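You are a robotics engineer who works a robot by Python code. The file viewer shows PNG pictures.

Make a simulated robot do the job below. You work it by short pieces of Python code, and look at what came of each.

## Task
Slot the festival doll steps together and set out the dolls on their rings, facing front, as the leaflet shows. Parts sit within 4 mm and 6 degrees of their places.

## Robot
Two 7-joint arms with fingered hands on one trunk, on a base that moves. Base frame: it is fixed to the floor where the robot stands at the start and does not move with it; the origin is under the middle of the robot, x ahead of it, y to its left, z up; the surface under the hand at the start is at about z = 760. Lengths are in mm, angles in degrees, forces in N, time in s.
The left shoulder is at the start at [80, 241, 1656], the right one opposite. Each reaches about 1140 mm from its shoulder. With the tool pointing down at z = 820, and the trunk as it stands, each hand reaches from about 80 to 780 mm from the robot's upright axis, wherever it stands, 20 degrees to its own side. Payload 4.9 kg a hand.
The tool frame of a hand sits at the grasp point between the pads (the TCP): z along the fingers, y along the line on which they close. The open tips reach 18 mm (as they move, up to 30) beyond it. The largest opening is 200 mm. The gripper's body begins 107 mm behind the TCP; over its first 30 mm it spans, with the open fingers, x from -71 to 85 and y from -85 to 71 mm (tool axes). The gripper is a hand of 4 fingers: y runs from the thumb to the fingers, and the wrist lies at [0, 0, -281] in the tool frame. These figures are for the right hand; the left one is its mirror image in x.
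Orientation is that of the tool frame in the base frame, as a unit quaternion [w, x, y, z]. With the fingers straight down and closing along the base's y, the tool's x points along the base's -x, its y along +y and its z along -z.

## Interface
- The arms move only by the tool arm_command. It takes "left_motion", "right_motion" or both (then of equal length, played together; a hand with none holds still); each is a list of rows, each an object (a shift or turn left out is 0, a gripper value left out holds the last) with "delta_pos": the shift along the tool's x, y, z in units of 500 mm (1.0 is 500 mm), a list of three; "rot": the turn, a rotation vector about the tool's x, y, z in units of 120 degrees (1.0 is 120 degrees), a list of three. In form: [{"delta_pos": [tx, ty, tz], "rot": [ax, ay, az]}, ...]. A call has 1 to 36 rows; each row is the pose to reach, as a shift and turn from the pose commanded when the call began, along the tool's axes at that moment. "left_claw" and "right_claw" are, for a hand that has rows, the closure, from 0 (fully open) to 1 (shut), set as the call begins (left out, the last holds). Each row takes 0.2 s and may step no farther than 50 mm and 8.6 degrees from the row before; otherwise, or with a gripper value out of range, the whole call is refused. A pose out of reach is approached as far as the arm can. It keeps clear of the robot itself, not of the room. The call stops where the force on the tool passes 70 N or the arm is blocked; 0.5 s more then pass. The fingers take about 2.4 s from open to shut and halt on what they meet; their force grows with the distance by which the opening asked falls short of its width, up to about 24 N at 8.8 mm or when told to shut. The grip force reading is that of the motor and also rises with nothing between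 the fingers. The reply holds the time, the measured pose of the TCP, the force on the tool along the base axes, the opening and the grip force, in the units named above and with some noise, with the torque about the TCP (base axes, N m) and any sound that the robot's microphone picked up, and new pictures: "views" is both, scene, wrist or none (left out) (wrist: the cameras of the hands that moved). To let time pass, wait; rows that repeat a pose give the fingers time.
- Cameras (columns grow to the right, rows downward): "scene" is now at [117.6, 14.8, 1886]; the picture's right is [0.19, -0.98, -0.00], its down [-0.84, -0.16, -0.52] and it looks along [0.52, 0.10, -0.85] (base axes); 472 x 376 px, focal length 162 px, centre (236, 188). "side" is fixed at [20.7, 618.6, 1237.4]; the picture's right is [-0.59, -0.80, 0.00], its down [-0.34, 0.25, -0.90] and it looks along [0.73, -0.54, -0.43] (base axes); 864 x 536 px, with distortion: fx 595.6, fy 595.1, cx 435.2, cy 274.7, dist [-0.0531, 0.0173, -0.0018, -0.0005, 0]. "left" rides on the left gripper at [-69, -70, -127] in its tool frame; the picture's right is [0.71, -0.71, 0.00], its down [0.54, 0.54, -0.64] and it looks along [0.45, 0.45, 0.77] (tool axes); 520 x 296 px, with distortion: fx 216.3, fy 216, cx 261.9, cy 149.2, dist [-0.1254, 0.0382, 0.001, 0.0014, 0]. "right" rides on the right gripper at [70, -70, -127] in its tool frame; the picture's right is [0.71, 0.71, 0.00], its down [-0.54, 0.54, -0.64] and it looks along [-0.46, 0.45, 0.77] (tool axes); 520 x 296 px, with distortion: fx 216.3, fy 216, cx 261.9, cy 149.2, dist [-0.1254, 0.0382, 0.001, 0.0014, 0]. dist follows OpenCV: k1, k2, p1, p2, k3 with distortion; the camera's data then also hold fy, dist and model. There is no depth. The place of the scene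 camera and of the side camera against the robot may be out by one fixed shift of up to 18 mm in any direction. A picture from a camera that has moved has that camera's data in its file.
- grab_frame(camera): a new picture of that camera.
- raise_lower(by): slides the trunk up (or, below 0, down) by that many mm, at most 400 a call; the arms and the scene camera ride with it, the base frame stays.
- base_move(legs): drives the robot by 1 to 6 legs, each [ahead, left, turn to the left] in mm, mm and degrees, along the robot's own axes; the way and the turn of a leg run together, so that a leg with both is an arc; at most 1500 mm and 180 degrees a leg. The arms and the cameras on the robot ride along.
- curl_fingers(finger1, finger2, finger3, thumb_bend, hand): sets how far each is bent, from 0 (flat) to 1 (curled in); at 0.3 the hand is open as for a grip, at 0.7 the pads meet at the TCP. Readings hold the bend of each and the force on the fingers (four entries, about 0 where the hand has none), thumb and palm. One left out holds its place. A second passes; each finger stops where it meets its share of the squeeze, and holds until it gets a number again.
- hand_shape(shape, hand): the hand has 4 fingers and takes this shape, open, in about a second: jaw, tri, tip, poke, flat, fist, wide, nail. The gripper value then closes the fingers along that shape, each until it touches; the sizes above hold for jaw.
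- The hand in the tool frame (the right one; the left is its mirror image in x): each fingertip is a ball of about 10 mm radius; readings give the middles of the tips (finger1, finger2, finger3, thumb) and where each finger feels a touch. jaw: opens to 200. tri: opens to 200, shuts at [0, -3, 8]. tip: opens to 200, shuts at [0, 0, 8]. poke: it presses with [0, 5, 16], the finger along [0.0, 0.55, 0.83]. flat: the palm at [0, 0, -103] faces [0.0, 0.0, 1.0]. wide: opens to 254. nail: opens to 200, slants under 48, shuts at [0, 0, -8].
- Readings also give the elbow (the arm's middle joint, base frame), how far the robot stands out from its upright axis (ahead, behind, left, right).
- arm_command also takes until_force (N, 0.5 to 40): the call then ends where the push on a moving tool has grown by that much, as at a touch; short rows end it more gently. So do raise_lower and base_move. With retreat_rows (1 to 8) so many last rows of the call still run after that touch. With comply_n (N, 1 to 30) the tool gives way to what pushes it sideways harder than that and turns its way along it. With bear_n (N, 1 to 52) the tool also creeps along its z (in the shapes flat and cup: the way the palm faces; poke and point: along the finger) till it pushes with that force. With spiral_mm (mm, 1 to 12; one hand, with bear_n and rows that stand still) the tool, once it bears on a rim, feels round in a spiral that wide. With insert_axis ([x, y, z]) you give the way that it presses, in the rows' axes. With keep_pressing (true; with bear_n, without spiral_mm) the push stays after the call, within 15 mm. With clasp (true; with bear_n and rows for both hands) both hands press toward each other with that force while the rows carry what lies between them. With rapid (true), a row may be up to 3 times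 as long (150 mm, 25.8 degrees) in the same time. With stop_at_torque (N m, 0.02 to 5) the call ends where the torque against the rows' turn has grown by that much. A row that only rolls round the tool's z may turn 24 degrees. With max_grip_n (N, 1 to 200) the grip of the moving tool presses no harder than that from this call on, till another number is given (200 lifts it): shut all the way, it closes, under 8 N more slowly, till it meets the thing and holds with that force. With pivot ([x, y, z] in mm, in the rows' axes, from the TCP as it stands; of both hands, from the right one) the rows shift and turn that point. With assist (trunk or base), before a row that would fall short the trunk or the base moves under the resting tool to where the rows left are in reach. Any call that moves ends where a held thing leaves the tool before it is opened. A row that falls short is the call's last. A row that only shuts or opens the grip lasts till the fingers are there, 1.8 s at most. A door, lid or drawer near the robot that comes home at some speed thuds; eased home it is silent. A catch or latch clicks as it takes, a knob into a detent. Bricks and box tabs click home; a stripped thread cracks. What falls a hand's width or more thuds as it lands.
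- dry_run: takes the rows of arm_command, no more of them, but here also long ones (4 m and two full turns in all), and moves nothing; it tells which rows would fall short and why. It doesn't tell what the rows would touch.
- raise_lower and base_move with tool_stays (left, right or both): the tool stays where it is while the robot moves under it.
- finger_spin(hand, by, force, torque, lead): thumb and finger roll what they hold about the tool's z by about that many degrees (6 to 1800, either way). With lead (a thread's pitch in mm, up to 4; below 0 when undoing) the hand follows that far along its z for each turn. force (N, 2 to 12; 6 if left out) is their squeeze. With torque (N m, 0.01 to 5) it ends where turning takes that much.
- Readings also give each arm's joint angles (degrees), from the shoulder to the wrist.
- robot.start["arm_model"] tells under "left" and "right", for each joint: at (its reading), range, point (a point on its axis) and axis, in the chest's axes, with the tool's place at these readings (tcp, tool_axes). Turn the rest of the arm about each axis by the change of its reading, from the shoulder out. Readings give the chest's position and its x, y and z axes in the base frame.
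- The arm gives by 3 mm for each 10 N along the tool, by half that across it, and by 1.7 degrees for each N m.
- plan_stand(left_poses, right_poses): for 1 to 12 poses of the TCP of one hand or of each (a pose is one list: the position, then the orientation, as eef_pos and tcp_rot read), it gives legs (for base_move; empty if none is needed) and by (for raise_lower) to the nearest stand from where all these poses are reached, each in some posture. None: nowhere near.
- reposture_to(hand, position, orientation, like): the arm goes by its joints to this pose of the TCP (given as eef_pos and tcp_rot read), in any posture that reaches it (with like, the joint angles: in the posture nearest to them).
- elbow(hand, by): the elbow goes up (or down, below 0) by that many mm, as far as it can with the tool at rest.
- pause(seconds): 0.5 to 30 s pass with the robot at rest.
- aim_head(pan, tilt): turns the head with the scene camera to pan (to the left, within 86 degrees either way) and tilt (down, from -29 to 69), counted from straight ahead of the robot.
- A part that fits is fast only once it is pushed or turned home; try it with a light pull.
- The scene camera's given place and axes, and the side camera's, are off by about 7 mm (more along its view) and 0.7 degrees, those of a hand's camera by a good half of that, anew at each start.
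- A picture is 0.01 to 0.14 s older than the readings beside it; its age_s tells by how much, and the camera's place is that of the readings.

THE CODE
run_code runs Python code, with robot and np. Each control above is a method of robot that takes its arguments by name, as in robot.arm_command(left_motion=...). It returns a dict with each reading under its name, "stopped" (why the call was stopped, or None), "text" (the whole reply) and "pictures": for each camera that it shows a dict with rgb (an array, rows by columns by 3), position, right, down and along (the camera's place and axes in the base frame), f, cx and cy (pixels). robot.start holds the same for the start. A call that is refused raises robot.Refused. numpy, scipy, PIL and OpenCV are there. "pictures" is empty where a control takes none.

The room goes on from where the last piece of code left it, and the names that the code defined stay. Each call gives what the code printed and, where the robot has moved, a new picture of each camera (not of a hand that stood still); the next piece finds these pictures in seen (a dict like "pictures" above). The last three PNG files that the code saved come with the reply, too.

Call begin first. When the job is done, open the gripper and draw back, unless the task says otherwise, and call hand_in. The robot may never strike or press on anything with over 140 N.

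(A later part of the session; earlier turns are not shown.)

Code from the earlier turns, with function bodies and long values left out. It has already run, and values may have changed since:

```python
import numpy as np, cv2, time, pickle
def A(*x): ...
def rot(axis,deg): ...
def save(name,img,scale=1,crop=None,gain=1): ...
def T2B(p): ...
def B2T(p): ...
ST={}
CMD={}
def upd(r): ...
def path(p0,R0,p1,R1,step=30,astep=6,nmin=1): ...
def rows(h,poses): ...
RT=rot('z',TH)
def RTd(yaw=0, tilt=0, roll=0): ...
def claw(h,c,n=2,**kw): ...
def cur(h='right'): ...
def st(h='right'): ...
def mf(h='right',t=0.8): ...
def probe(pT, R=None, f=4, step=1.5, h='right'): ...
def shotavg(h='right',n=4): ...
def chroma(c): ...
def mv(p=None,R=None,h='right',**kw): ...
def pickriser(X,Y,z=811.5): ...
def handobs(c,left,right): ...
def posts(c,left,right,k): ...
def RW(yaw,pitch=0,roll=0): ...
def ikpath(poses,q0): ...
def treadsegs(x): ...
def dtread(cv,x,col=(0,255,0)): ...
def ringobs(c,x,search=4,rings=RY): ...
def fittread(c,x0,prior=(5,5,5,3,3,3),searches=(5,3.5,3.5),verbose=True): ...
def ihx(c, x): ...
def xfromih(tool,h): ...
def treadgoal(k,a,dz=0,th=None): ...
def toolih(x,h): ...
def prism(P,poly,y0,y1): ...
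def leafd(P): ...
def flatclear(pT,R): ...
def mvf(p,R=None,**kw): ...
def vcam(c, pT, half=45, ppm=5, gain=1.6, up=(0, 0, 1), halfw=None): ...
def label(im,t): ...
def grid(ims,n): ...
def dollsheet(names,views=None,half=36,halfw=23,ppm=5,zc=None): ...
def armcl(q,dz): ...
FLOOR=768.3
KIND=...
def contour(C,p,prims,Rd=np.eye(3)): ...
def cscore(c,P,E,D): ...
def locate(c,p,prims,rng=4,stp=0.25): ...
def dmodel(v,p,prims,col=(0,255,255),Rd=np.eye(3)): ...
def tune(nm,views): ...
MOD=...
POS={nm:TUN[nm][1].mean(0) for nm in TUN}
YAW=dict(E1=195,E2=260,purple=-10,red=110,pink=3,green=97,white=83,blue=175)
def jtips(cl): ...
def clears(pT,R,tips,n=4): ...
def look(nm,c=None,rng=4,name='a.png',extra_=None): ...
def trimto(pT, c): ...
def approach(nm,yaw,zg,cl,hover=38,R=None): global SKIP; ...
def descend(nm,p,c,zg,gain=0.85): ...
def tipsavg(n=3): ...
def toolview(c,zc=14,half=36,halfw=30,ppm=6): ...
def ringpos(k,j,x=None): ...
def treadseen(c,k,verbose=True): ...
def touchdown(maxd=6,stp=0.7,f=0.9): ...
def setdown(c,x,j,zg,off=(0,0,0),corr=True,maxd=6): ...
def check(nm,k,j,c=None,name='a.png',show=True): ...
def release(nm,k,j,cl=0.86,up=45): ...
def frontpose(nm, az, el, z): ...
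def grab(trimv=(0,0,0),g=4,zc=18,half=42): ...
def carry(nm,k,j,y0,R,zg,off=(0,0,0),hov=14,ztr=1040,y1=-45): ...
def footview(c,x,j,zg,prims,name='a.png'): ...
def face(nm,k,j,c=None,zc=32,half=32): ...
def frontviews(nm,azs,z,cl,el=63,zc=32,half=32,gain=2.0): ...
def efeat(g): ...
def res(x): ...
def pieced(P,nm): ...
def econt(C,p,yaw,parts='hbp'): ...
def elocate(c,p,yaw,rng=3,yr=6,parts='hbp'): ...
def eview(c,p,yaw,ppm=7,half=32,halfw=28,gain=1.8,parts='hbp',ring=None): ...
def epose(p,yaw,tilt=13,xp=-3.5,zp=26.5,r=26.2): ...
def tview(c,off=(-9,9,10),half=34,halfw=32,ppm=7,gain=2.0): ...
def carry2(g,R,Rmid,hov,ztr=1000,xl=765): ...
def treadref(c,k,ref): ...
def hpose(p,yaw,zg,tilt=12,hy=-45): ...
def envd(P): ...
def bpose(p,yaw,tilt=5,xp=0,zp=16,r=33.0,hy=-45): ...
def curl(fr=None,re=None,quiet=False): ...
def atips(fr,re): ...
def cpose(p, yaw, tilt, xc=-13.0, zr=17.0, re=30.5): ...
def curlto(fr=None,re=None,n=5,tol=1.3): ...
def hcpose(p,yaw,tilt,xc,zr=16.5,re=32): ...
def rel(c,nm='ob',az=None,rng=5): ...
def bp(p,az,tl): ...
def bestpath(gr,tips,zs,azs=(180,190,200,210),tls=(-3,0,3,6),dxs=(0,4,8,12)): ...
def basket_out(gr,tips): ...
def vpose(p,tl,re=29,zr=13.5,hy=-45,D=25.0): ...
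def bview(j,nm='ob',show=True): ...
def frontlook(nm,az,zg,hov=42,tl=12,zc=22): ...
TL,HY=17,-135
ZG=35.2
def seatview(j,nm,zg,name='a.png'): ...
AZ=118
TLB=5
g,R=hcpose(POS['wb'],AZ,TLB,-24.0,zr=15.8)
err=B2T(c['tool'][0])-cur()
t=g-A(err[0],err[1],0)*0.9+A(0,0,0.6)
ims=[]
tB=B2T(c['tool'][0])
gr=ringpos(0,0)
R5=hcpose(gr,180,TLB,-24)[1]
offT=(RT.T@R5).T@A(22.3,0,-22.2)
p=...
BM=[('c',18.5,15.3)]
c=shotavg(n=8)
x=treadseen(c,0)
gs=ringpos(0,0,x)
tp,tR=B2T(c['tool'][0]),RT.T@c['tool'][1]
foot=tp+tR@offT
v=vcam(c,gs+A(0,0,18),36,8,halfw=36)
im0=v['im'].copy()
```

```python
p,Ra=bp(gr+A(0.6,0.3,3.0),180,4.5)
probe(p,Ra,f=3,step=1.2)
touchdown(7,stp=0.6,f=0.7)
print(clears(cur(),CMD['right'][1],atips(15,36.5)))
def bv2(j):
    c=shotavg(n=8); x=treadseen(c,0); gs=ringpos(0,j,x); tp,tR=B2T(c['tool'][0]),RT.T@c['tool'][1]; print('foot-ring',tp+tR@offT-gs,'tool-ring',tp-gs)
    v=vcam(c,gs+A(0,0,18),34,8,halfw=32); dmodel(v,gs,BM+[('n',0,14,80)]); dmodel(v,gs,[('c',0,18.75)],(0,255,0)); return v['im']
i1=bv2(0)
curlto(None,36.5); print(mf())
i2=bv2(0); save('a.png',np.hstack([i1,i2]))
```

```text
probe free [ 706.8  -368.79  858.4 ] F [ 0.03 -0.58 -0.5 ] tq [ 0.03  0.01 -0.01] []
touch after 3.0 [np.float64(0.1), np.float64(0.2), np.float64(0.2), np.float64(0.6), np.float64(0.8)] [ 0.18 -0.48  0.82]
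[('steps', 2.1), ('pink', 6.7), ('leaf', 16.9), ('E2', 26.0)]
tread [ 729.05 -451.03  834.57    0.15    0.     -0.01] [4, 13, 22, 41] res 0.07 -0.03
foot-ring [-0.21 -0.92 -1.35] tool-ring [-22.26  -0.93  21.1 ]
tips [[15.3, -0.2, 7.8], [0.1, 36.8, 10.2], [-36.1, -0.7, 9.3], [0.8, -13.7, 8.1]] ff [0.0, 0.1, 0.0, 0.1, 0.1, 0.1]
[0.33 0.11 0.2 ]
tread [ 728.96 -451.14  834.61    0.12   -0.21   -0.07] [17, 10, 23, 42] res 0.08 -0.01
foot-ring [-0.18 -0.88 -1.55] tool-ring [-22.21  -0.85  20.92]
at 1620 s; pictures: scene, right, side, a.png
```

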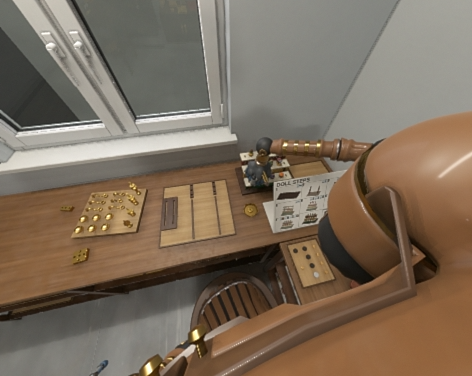

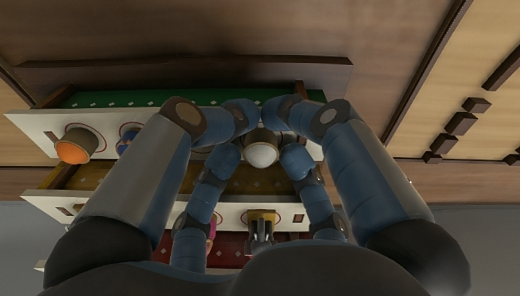

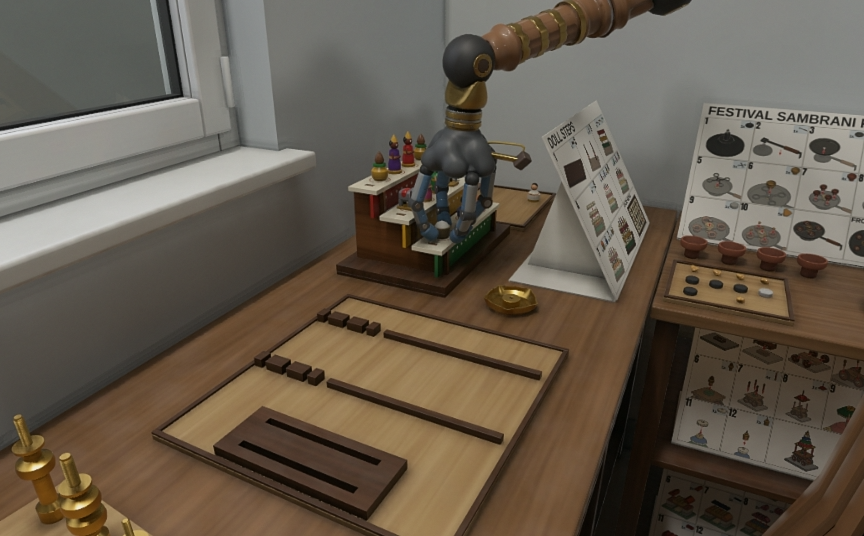

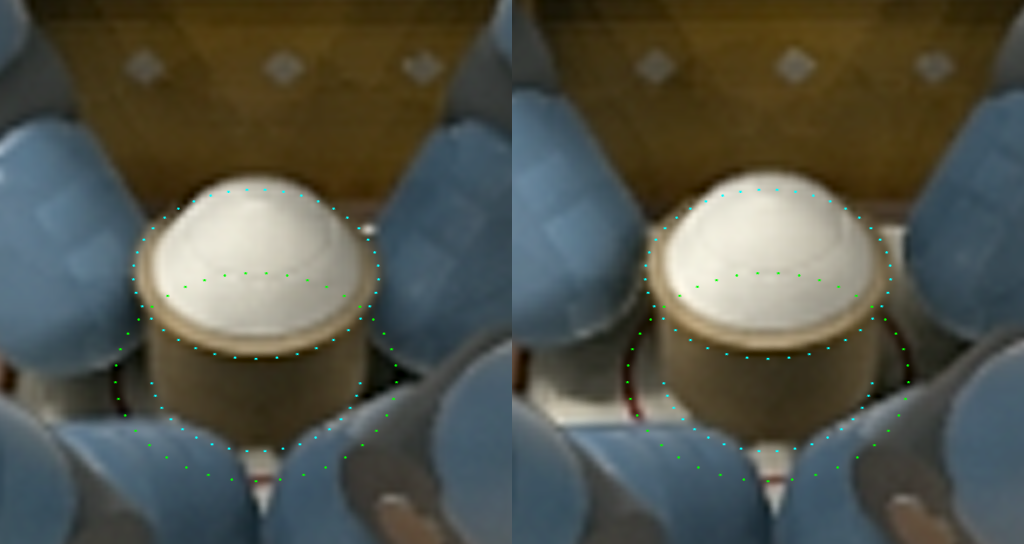

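```python
mv(cur()+A(0,0.8,0.5),check=False)
p0=cur(); ok=not probe(p0+A(-0.5,0,9),f=3,step=1.2)
for z,dx,dy,tl in ((18,-1.5,1.0,1),(28,-1,0.5,0),(50,0,0,0),(75,0,0,0)):
    if not ok: break
    p,Ra=bp(gr+A(dx,dy,z),180,tl); print(z,clears(p,Ra,atips(15,37),2),end=' ')
    ok=not probe(p,Ra,f=3,step=2)
POS['wb']=gr+A(0.5,0,0); SKIP=set()
if ok:
    mv(A(735,gr[1],965),step=8,marg=4); claw('right',0.62,8,max_grip_n=200,quiet=True)
    c=shotavg(n=8); x=treadseen(c,0); gs=ringpos(0,0,x)
    v=vcam(c,gs+A(0,0,8),30,9,halfw=28,gain=1.3); im0=v['im'].copy(); dmodel(v,gs,BM+[('n',0,14,80)]); dmodel(v,gs,[('c',0,18.75)],(0,255,0)); save('a.png',np.hstack([im0,v['im']])); print(v['el'])
```

```text
probe free [ 706.27 -366.58  864.2 ] F [-0.15  0.99 -0.3 ] tq [-0.01  0.02 -0.03] []
18 [('steps', 5.1), ('pink', 8.9)] probe free [ 705.96 -366.31  873.  ] F [ 0.48 -0.37  0.1 ] tq [0.   0.   0.01] []
28 [('pink', 8.9), ('steps', 9.7)] probe free [ 707.39 -366.61  884.7 ] F [0.18 0.13 0.5 ] tq [-0.02 -0.01  0.02] []
50 [('pink', 17.7), ('leaf', 20.8)] probe free [ 709.5  -366.26  906.6 ] F [ 0.08 -0.27  0.4 ] tq [0.02 0.01 0.03] []
75 [('pink', 25.3), ('E2', 30.0)] probe free [ 708.24 -368.2   931.9 ] F [-0.23 -0.22  0.4 ] tq [ 0.    0.   -0.01] []
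tread [ 729.24 -450.91  833.06    0.21   -0.02   -0.23] [47, 41, 29, 25] res 0.06 -0.01
69.68528317271031
at 1636 s; pictures: scene, right, side, a.png
```

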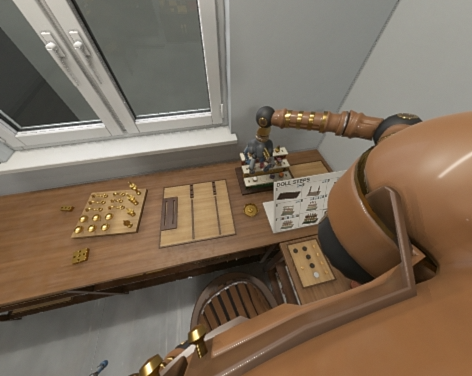

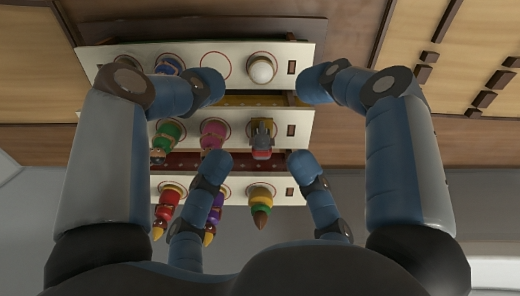

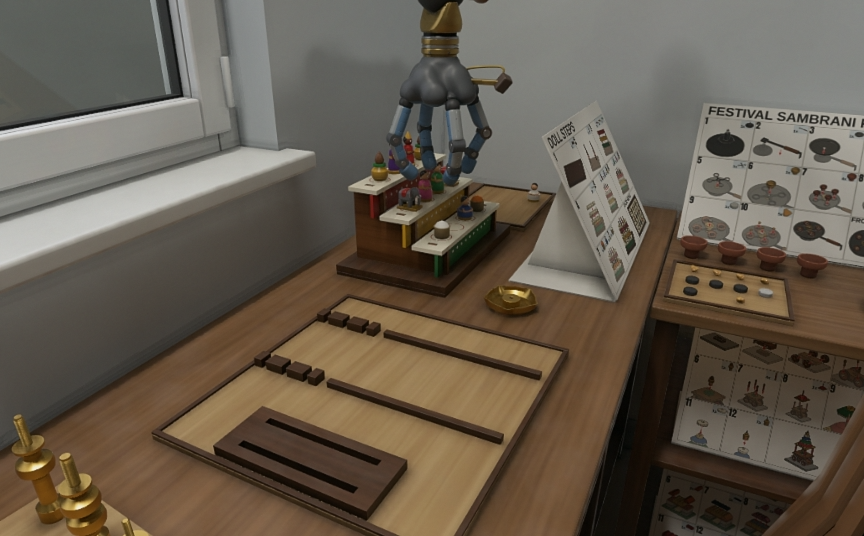

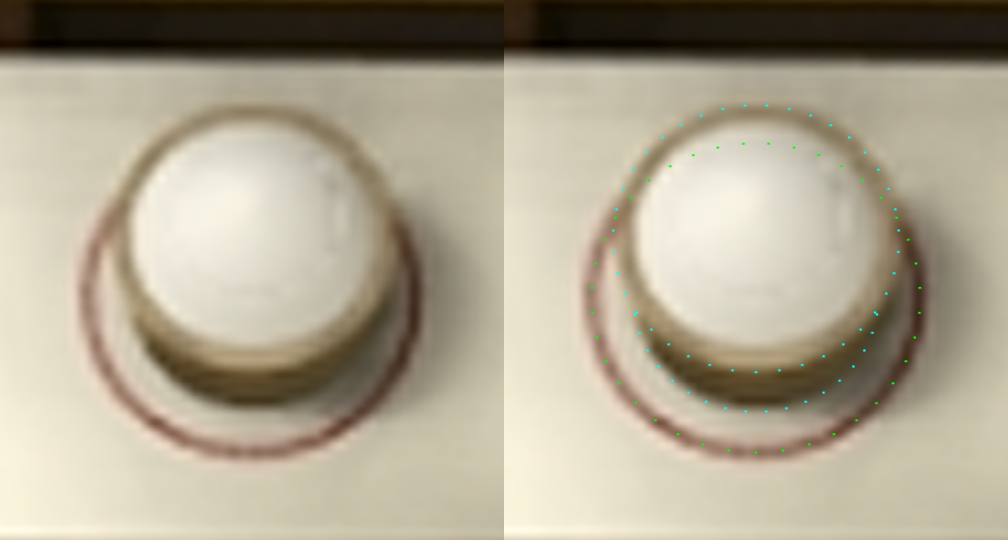

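```python
POS['wb']=gr.copy()
mv(A(735,-690,970),step=25,marg=4); claw('right',0.75,3,quiet=True)
g,R=hpose(POS['white'],83,35,12)
mv(A(740,-780,950),R,step=18,astep=6,marg=4)
ims=[]
for az in (88,78):
    p,im=frontlook('white',az,35); ims.append(im)
save('a.png',np.hstack(ims)); st()
```

```text
white [ 696.48 -841.14  768.3 ] 1.68 [ 0.5  -0.75  0.  ]
white [ 695.98 -841.39  768.3 ] 1.65 [ 0. -1.  0.]
right t=1649.5 T=[ 698.81 -841.13  853.  ] F_T=[0.25 0.89 0.4 ] w=49.7 gf=0.0 J=[96.5, 75.9, -105.7, 73.8, 67.7, -74.0, 59.0] elbT=[ 320.62 -735.74 1266.9 ] stop=None
   cmd [ 696.31 -838.82  852.83] tips [[35.2, -0.3, 8.3], [-0.3, 34.4, 7.4], [-33.4, 0.5, 8.6], [-0.6, -34.7, 8.9]] ff [0.0, 0.1, 0.0, 0.1, 0.0, 0.0] tq [0.   0.   0.03] {'right_touch': [None, [-5.4, 26.7, 8.8], [-24.7, 5.4, 9.1], None]}
at 1650 s; pictures: scene, right, side, a.png
```

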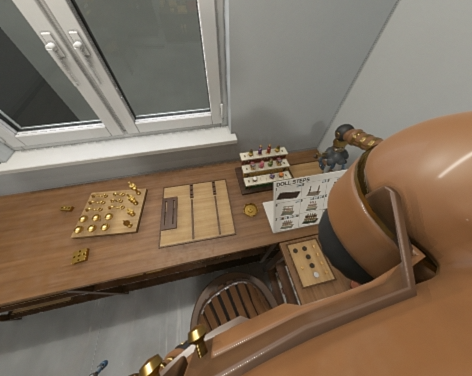

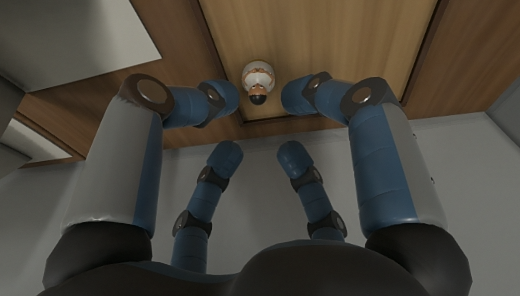

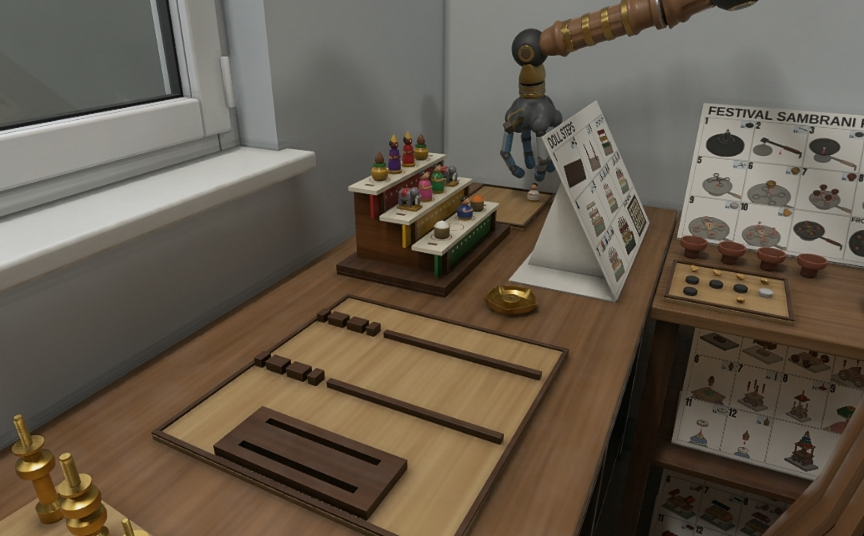

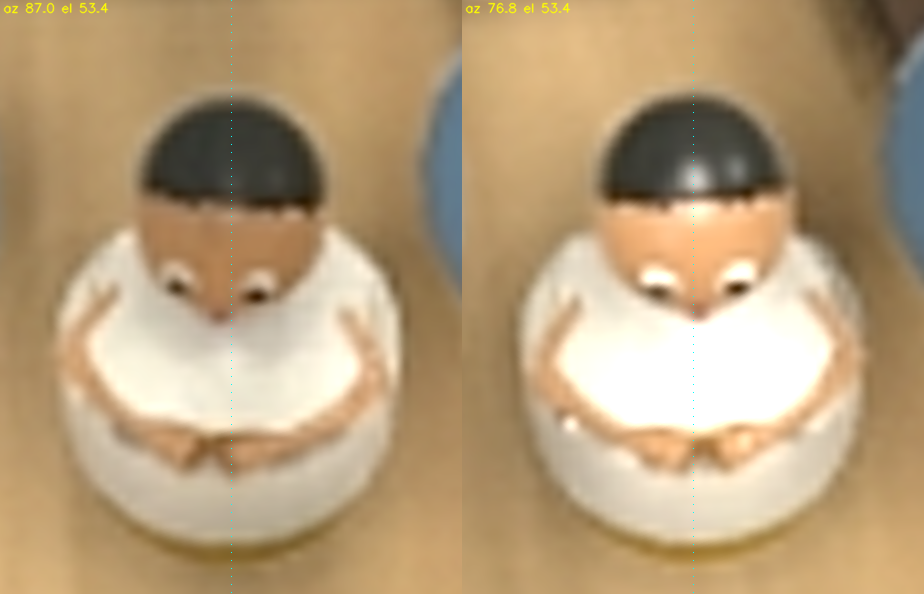

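```python
POS['white']=A(696.2,-841.4,FLOOR); YAW['white']=79.4
print([ (j['range']) for j in robot.start['arm_model']['right']['joints']] if 'joints' in robot.start['arm_model']['right'] else robot.start['arm_model']['right'].keys())
g,R=hpose(POS['white'],79.4,ZG,TL,HY)
mv(cur()+A(0,0,20),marg=4)
ps=path(*CMD['right'],T2B(g+A(0,0,60)),R,20,6)+[(T2B(g+A(0,0,30)),R),(T2B(g),R)]
dr=robot.dry_run(right_motion=rows('right',ps))['text']; print(dr[:200])
assert dr.startswith('every')
mv(g+A(0,0,60),R,step=10,astep=5,marg=4); claw('right',0.865,5,quiet=True); st()
SKIP={'white'}; print(clears(g,R,jtips(0.865)))
mv(g+A(0,0,32),step=8,marg=4)
p,c=look('white',rng=3)
p,c=descend('white',p,c,ZG-0.5); st()
```

```text
dict_keys(['at', 'range', 'point', 'axis', 'slides', 'tcp', 'tool_axes'])
every row is in reach
right fingertips at the last pose, as now bent (base frame): [[1043.0, -432.0, 811.0], [996.0, -447.0, 810.0], [983.0, -402.0, 796.0], [1029.0, -387.0, 796.0]]
right t=1656.0 T=[ 699.55 -841.86  871.4 ] F_T=[-0.32 -0.17 -0.6 ] w=26.6 gf=0.1 J=[98.5, 68.5, -95.5, 78.3, 52.6, -84.0, 148.0] elbT=[ 302.49 -719.99 1224.8 ] stop=None
   cmd [ 696.61 -839.19  870.86] tips [[23.3, 0.3, 7.5], [1.0, 22.9, 8.1], [-23.4, -0.4, 8.1], [0.1, -23.3, 7.5]] ff [0.1, 0.1, 0.1, 0.0, 0.0, 0.0] tq [-0.01  0.05  0.01] {'right_touch': [None, [-5.4, 26.7, 8.8], [-24.7, 5.4, 9.1], None]}
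[('rim', 20.5), ('table', 22.6), ('rwall', 61.6), ('leaf', 61.9)]
white at [ 695.95 -841.15  768.3 ] moved [-0.25  0.25  0.  ] score 1.26 tool [ 698.77 -840.68  842.82]
probe free [ 696.55 -840.27  810.8 ] F [ 0.31 -0.28 -0.1 ] tq [0.   0.   0.02] []
white at [ 695.2 -841.9  768.3] moved [-0.75 -0.75  0.  ] score 1.38 tool [ 696.56 -840.3   811.75]
piece - tips centre [-0.96  0.64 -1.39] tips [[23.3, 0.3, 7.5], [1.0, 22.9, 8.1], [-23.4, -0.4, 8.1], [0.1, -23.3, 7.5]] [0.0, 0.0, 0.1, 0.0, 0.1, 0.1]
right t=1662.4 T=[ 696.42 -840.31  811.  ] F_T=[ 0.68  0.43 -0.2 ] w=26.7 gf=0.0 J=[97.0, 65.3, -97.9, 73.0, 50.5, -79.0, 147.5] elbT=[ 314.4  -705.48 1196.2 ] stop=None
   cmd [ 694.57 -837.7   810.96] tips [[23.3, 0.3, 7.5], [1.0, 22.9, 8.1], [-23.4, -0.4, 8.1], [0.1, -23.3, 7.5]] ff [0.0, 0.0, 0.1, 0.0, 0.1, 0.1] tq [-0.02  0.01 -0.01] {'right_touch': [None, [-5.4, 26.7, 8.8], [-24.7, 5.4, 9.1], None]}
at 1662 s; pictures: scene, right, side, a.png
```

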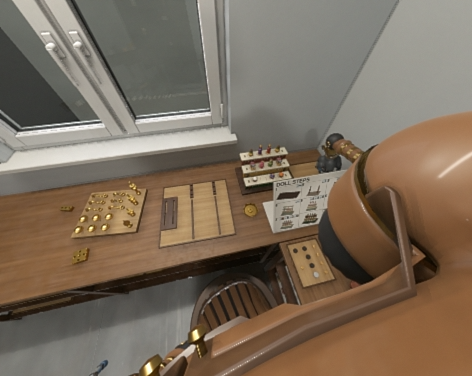

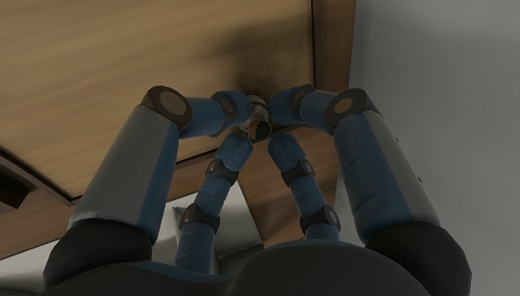

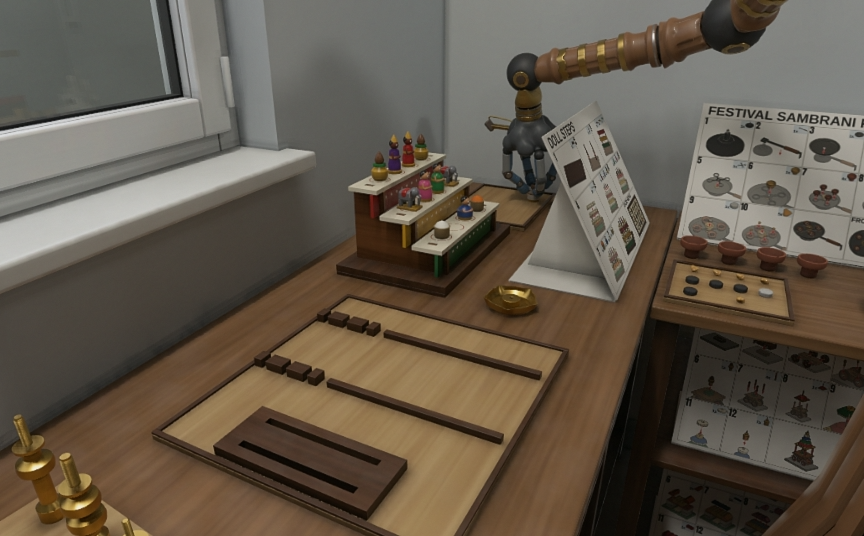

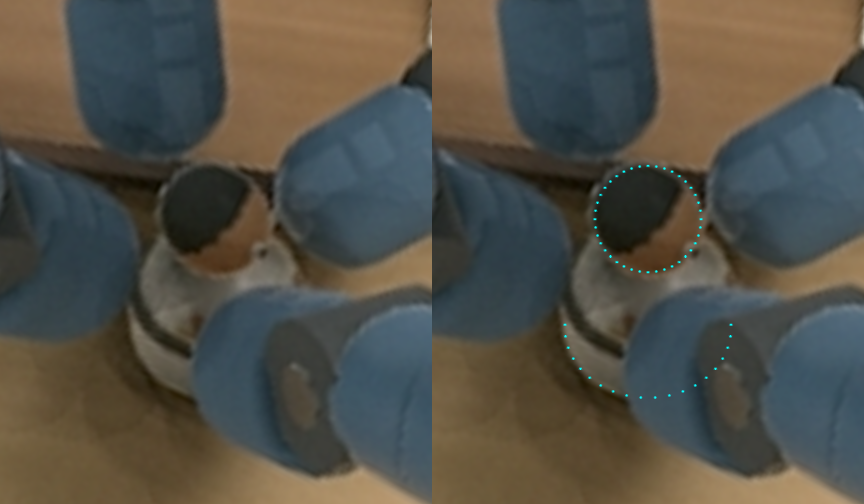

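```python
zt=grab(trimv=(-1.0,0.3,-0.6),zc=16,half=36)
```

```text
arm near (36, 'leaf')
right t=1666.0 T=[ 696.23 -838.74  810.5 ] F_T=[-0.76 -0.16 -0.3 ] w=13.6 gf=3.3 J=[97.0, 65.2, -98.0, 73.1, 50.5, -79.0, 147.6] elbT=[ 311.35 -707.37 1196.  ] stop=None
   cmd [ 693.57 -837.4   810.36] tips [[18.4, 0.3, 7.3], [-0.4, 17.9, 7.8], [-16.5, 0.2, 8.3], [-0.4, -15.9, 7.7]] ff [2.8, 2.6, 2.8, 0.0, 2.8, 0.0] tq [ 0.06  0.03 -0.01] {'right_touch': [[10.5, 0.1, 8.5], [-0.1, 8.6, 8.4], [-10.3, -1.9, 12.6], [1.4, -7.2, 8.0]]}
probe free [ 695.4  -839.66  822.8 ] F [-0.29 -0.75 -0.5 ] tq [-0.01 -0.03 -0.01] []
[[18.5, -0.2, 7.2], [-0.4, 17.9, 7.8], [-16.5, 0.2, 8.3], [-0.4, -15.9, 7.7]] [2.6, 2.5, 1.9, 0.0, 3.0, 0.0] tool z at grip 811.2453428852597
at 1669 s; pictures: scene, right, side, a.png
```

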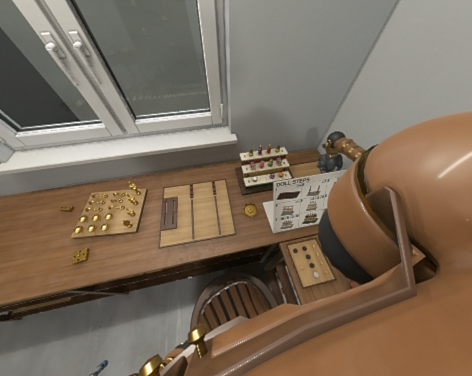

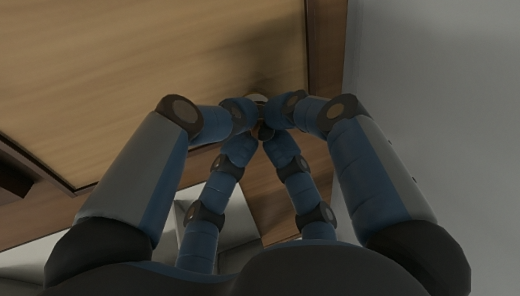

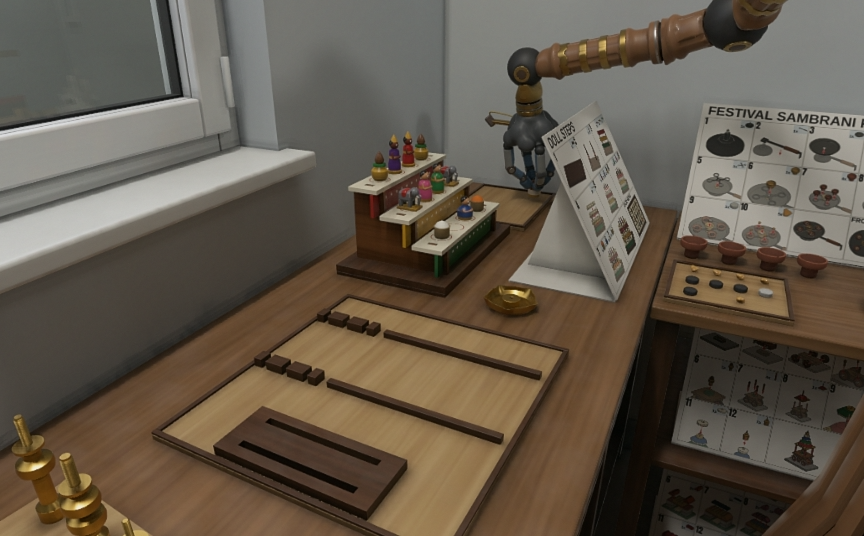

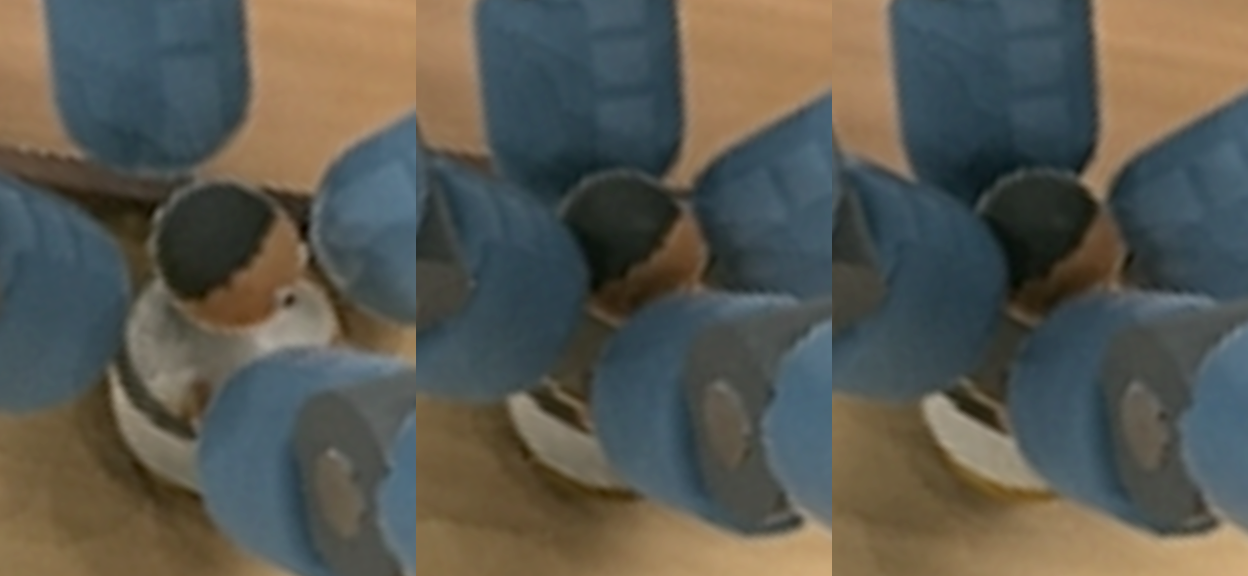

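```python
g,R=hpose(ringpos(0,1),180.2,ZG,TL,HY); Rmid=hpose(ringpos(0,1),130,ZG,TL,HY)[1]
print(clears(g,R,jtips(0.93)),clears(g,R,jtips(0.88)))
mv(cur()+A(0,0,25),step=6,check=False); mv(A(715,-820,900),step=12,marg=3)
mv(A(750,-750,950),Rmid,step=15,astep=4); mv(A(745,-690,965),R,step=15,astep=4); st()
mv(A(g[0]+5,g[1],965),step=18,marg=4)
mv(g+A(0,0,35),step=10,marg=3); probe(g+A(0,0,10),f=3,step=2); st()
d,c=seatview(1,'white',zt-FLOOR)
```

```text
[('steps', 4.9), ('E2', 16.2), ('blue', 19.0), ('wb', 20.2)] [('steps', 1.8), ('E2', 12.0), ('green', 17.5), ('blue', 17.5)]
right t=1677.7 T=[ 746.03 -692.04  964.8 ] F_T=[ 0.11 -0.85 -0.6 ] w=14.0 gf=2.9 J=[105.2, 79.2, -99.7, 100.3, 72.7, -66.2, 60.5] elbT=[ 258.83 -750.57 1299.3 ] stop=None
   cmd [ 745. -690.  965.] tips [[17.9, 0.9, 7.6], [-0.4, 17.9, 7.8], [-16.5, 0.2, 8.3], [-0.1, -16.2, 7.7]] ff [2.8, 2.3, 2.1, 0.1, 2.6, 0.0] tq [ 0.03 -0.01  0.01] {'right_touch': [[9.7, 0.1, 8.4], [0.8, 9.2, 7.7], [-9.1, -1.0, 11.3], [1.5, -7.6, 7.8]]}
probe free [ 726.7  -424.22  886.  ] F [ 0.17 -0.54 -0.6 ] tq [-0.    0.01  0.01] []
right t=1685.9 T=[ 726.7  -424.22  886.  ] F_T=[ 0.17 -0.54 -0.6 ] w=14.2 gf=3.1 J=[92.0, 70.0, -109.6, 118.1, 49.5, -72.5, 96.5] elbT=[ 346.23 -708.02 1220.2 ] stop=None
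   cmd [ 726.3  -422.06  885.86] tips [[17.4, 0.4, 7.9], [-0.4, 17.9, 7.8], [-16.5, 0.2, 8.3], [-0.1, -16.2, 7.7]] ff [2.9, 2.4, 1.9, 0.0, 2.9, 0.1] tq [-0.    0.01  0.01] {'right_touch': [[10.0, -0.5, 8.5], [1.1, 9.0, 7.9], [-7.2, -0.2, 9.4], [-0.1, -7.6, 7.6]]}
tread [ 728.59 -449.54  834.74    0.07   -0.13   -0.3 ] [48, 28, 0, 10] res 0.05 0.12
tips centre - ring [ 0.07 -2.49 43.76]
az 112.5 el 55.6
at 1686 s; pictures: scene, right, side, a.png
```

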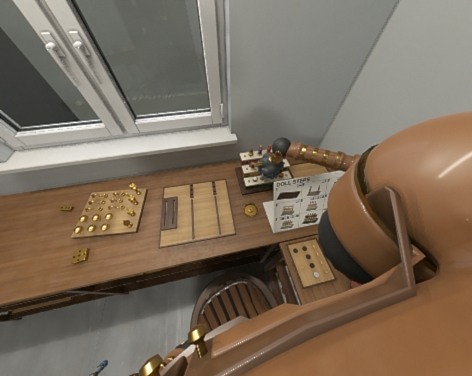

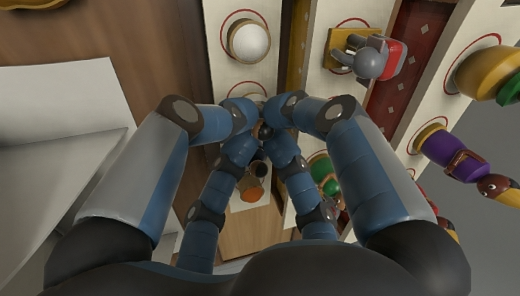

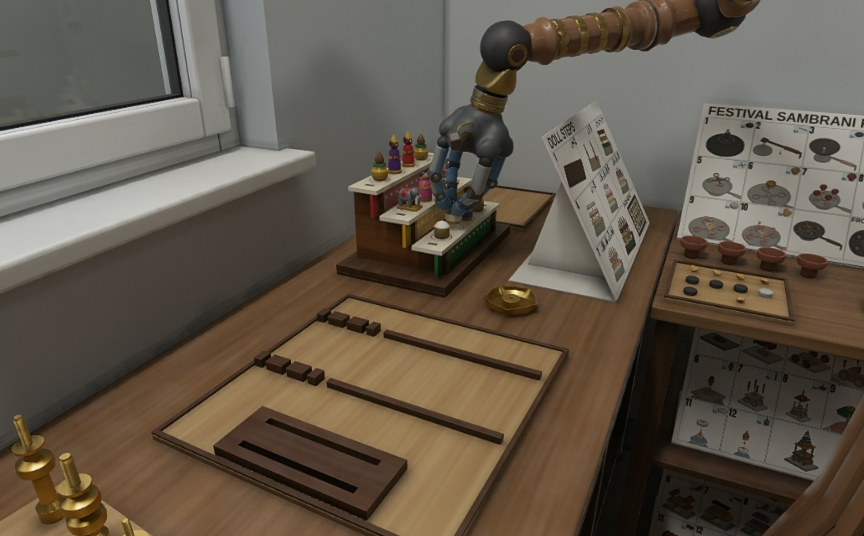

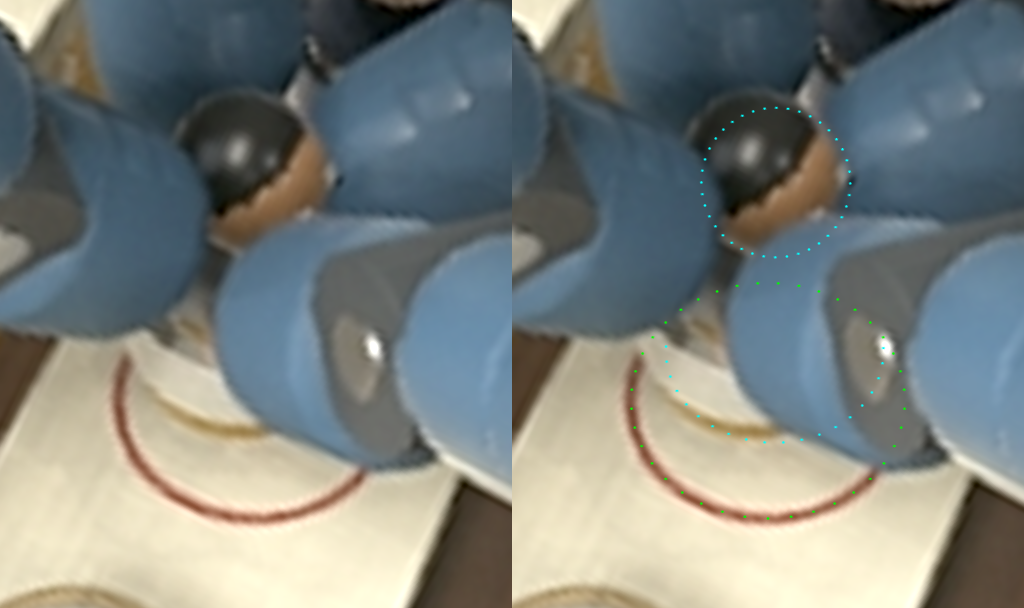

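```python
mv(cur()+A(-2.2,1.8,0),check=False)
probe(cur()-A(0,0,6.0),f=3,step=1.2)
touchdown(7,stp=0.6,f=0.8); st()
d,c=seatview(1,'white',zt-FLOOR)
```

```text
probe free [ 723.35 -422.44  879.1 ] F [ 0.46  0.44 -0.1 ] tq [0.01 0.03 0.02] []
touch after 4.2 [np.float64(-0.4), np.float64(-0.2), np.float64(-0.6), np.float64(-0.3), np.float64(-0.3), np.float64(-0.6), np.float64(2.1)] [0.69 0.38 2.12]
right t=1696.3 T=[ 724.96 -422.39  875.6 ] F_T=[0.41 0.35 1.5 ] w=13.7 gf=3.2 J=[92.0, 69.3, -110.8, 117.5, 48.4, -71.7, 96.7] elbT=[ 350.82 -701.74 1220.4 ] stop=None
   cmd [ 724.1  -420.26  875.66] tips [[16.8, -0.6, 8.5], [-0.4, 17.9, 7.8], [-15.3, 0.1, 8.0], [-0.2, -15.5, 7.8]] ff [3.7, 3.7, 3.3, 0.1, 3.1, 0.1] tq [-0.02 -0.02 -0.02] {'right_touch': [[9.7, 0.7, 8.2], [1.4, 9.3, 8.6], [-9.6, -1.5, 12.2], [1.0, -7.9, 8.5]]}
tread [ 728.99 -449.11  833.89   -0.01    0.2    -0.33] [44, 21, 4, 21] res 0.05 0.05
tips centre - ring [-1.52 -1.25 33.75]
az 113.1 el 53.2
at 1697 s; pictures: scene, right, side, a.png
```

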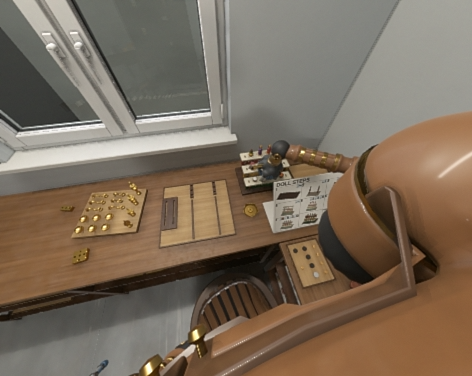

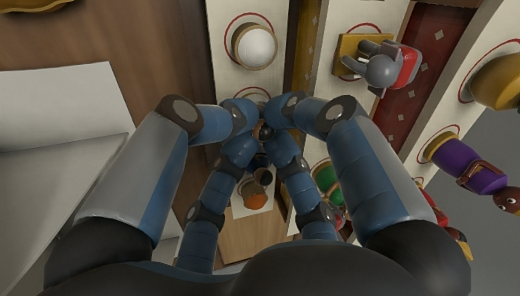

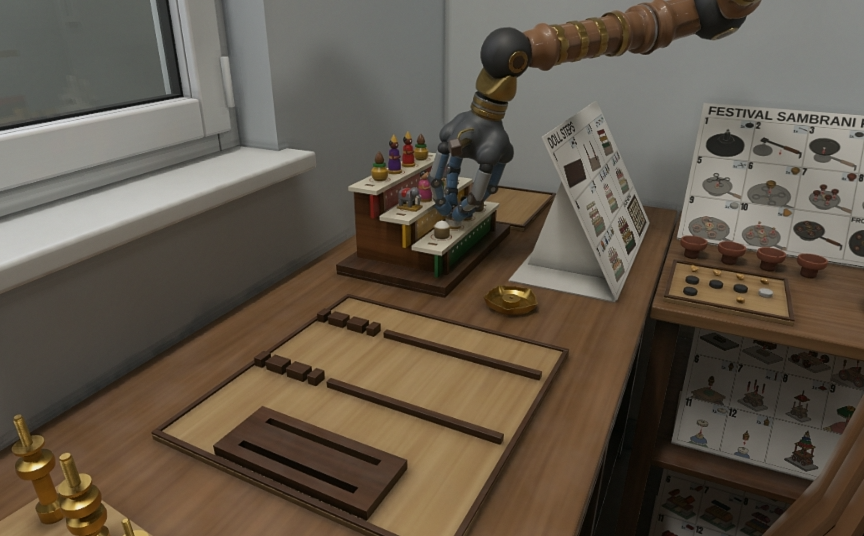

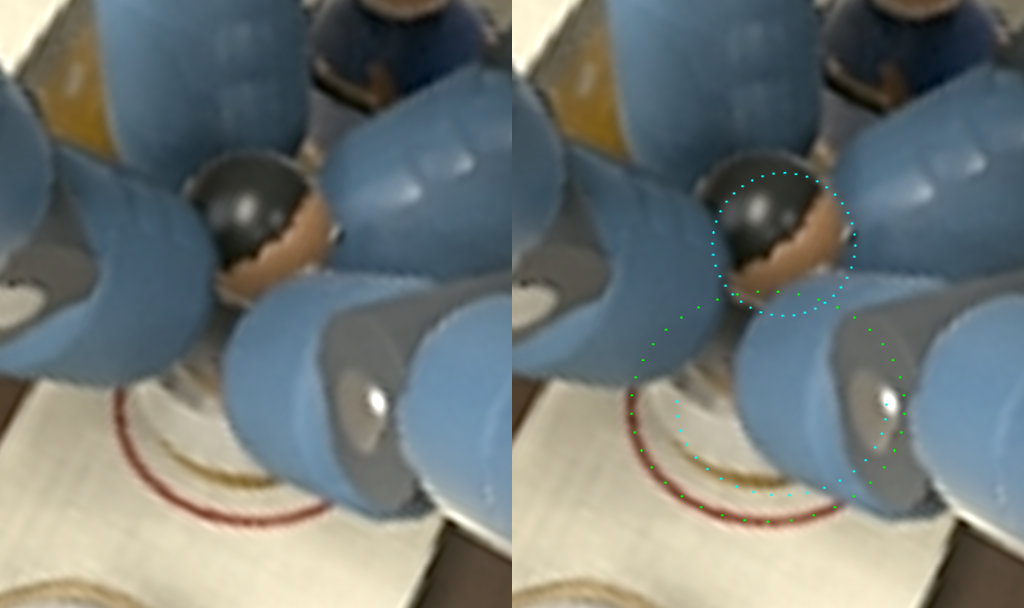

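```python
mv(cur()+A(0,0,0.3),check=False)
claw('right',0.875,5,quiet=True); print(mf(),ST['right_finger forces'],ST['right_fingertips'])
POS['white']=ringpos(0,1); YAW['white']=180
probe(cur()+A(0.5,0,14),f=3,step=1.5); probe(cur()+A(0,0,40),f=3,step=3); SKIP=set()
c=shotavg(n=8); im1=check('white',0,1,c,show=False)
y=ringpos(0,1)[1]
mv(A(722,y,945),step=8,marg=4)
mv(A(722,y,945),RTd(-45),step=8,astep=4,marg=4); claw('right',0.7,4,quiet=True)
mv(A(722,y,922),step=6,marg=4)
c=shotavg(n=10); im2=face('white',0,1,c,zc=22,half=28); im3=check('white',0,1,c,show=False)
save('a.png',np.hstack([im1,im3])); save('b.png',im2)
```

```text
[-0.18 -0.11  0.02] [0.0, 0.1, 0.0, 0.0, 0.0, 0.0] [[21.6, 1.0, 8.3], [-0.2, 22.3, 7.6], [-22.3, -0.5, 8.2], [0.1, -22.0, 8.2]]
probe free [ 725.41 -422.4   889.8 ] F [ 0.06  0.54 -0.3 ] tq [ 0.   -0.04 -0.01] []
probe free [ 726.56 -420.86  928.9 ] F [-0.01 -0.22  0.2 ] tq [-0.03  0.01  0.03] []
white off ring [ 0.5 -1. ] score 1.34 az 112 el 61
white off [ 0.75 -0.5 ] cam az rel. tread 180.1 el 61.8
white off ring [ 0.75 -0.5 ] score 1.44 az -180 el 62
at 1716 s; pictures: scene, right, side, a.png, b.png
```

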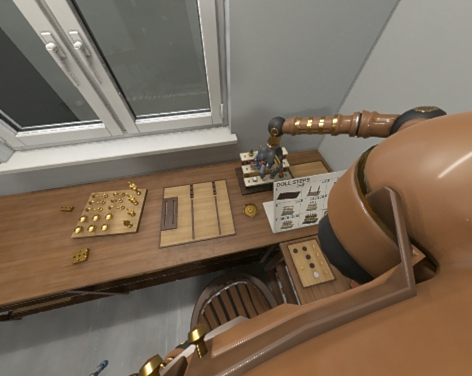

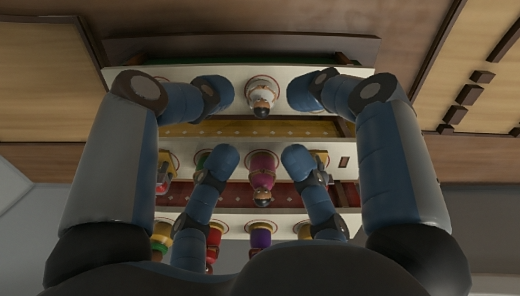

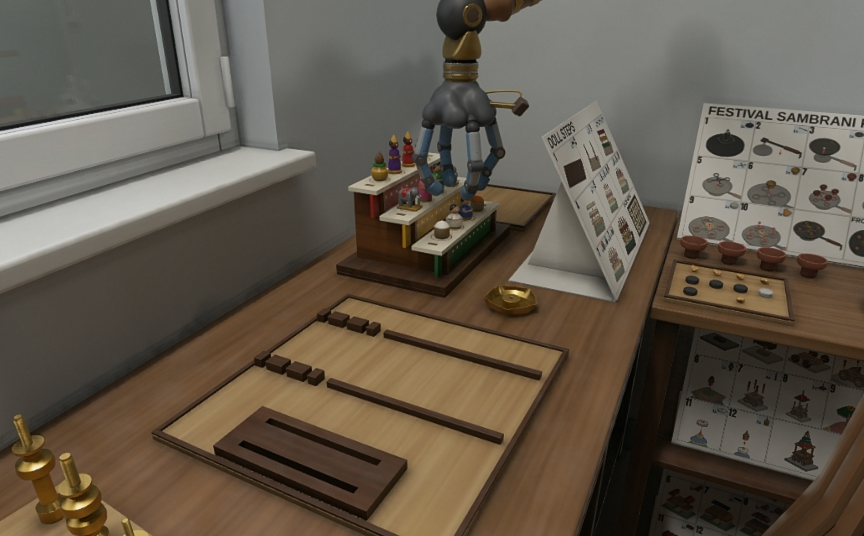

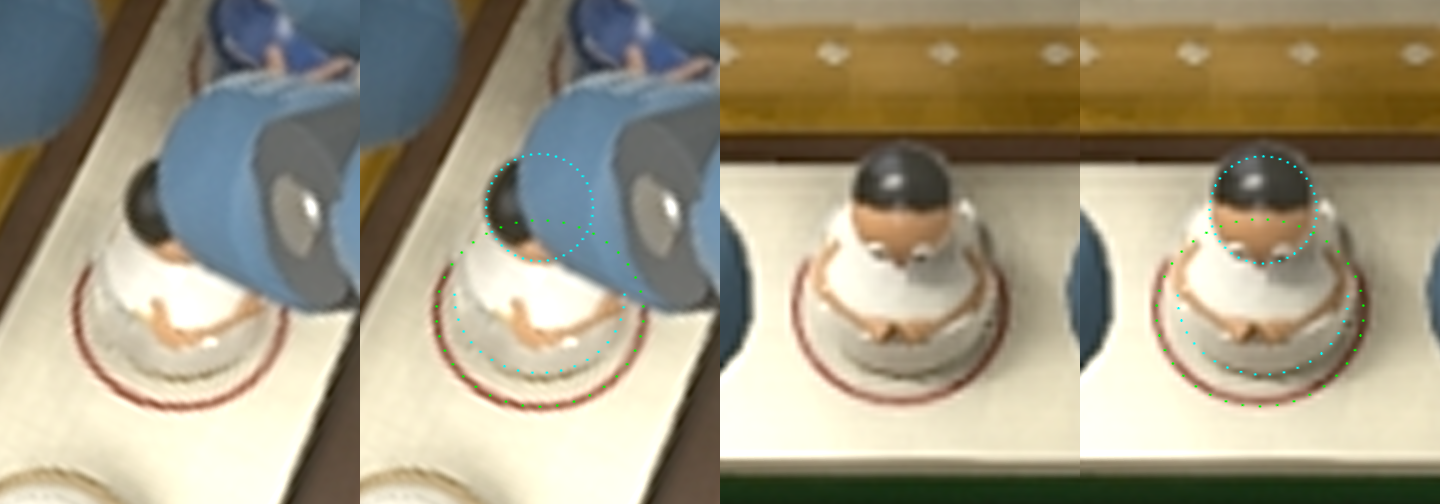

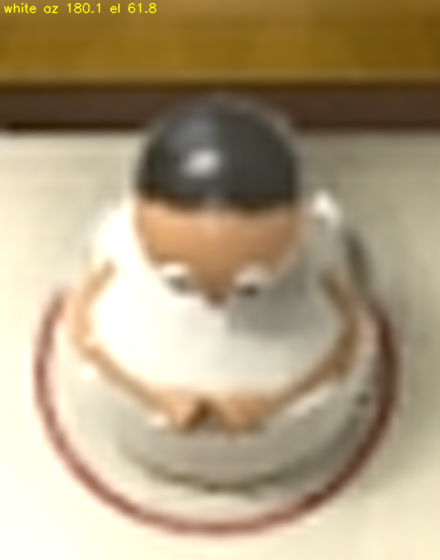

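```python
POS['white']=ringpos(0,1)+A(0.6,-0.6,0)
def facepair(nm,k,j,azs,dz,dx,tl,zc,half):
    ims=[]
    for az in azs:
        Q=rot('z',az-180); R=RT@Q@RT.T@RW(-45,-tl); p=POS[nm]+Q@A(dx,0,dz)
        if np.linalg.norm((p-cur())[:2])>20:
            zz=max(cur()[2],p[2])+25; mv(A(cur()[0],cur()[1],zz),step=8,marg=4); mv(A(p[0],p[1],zz),R,step=12,astep=3,marg=4)
        mv(p,R,step=6,astep=2,marg=4)
        c=shotavg(n=12); x=treadseen(c,k,False); pp,sc=locate(c,ringpos(k,j,x),MOD[KIND[nm]],4)
        v=vcam(c,pp+A(0,0,zc),half,10,halfw=18,gain=1.5); im=label(v['im'].copy(),'%s az %.1f'%(nm,(v['az']-x[3])%360))
        for y in range(0,im.shape[0],8): im[y,im.shape[1]//2]=(0,255,255)
        print(nm,(pp-ringpos(k,j,x))[:2],x[3]); ims.append(im)
    return np.hstack(ims)
a=facepair('white',0,1,(174,177.5,181),88,-6,0,22,26); save('a.png',a)
b=facepair('pink',1,1,(174,178,182),95,-6,12,32,30); save('b.png',b)
c_=facepair('green',1,2,(174,178,182),95,-6,12,32,30); save('c.png',c_)
```

```text
white [ 1.  -0.5] -0.043752749848181303
white [-1.  -0.5] 0.2742713562096839
white [ 0.   -0.25] 0.12991805689083466
pink [-1.75  1.  ] 0.13016513788412776
pink [-2.    0.75] 0.26644643574719973
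pink [-2.    0.75] 0.10082153517644611
green [-1.    0.25] 0.23837267204970583
green [-1.    0.25] 0.1608050786863638
green [-0.75  0.25] 0.15350320971820547
at 1737 s; pictures: scene, right, side, a.png, b.png, c.png
```

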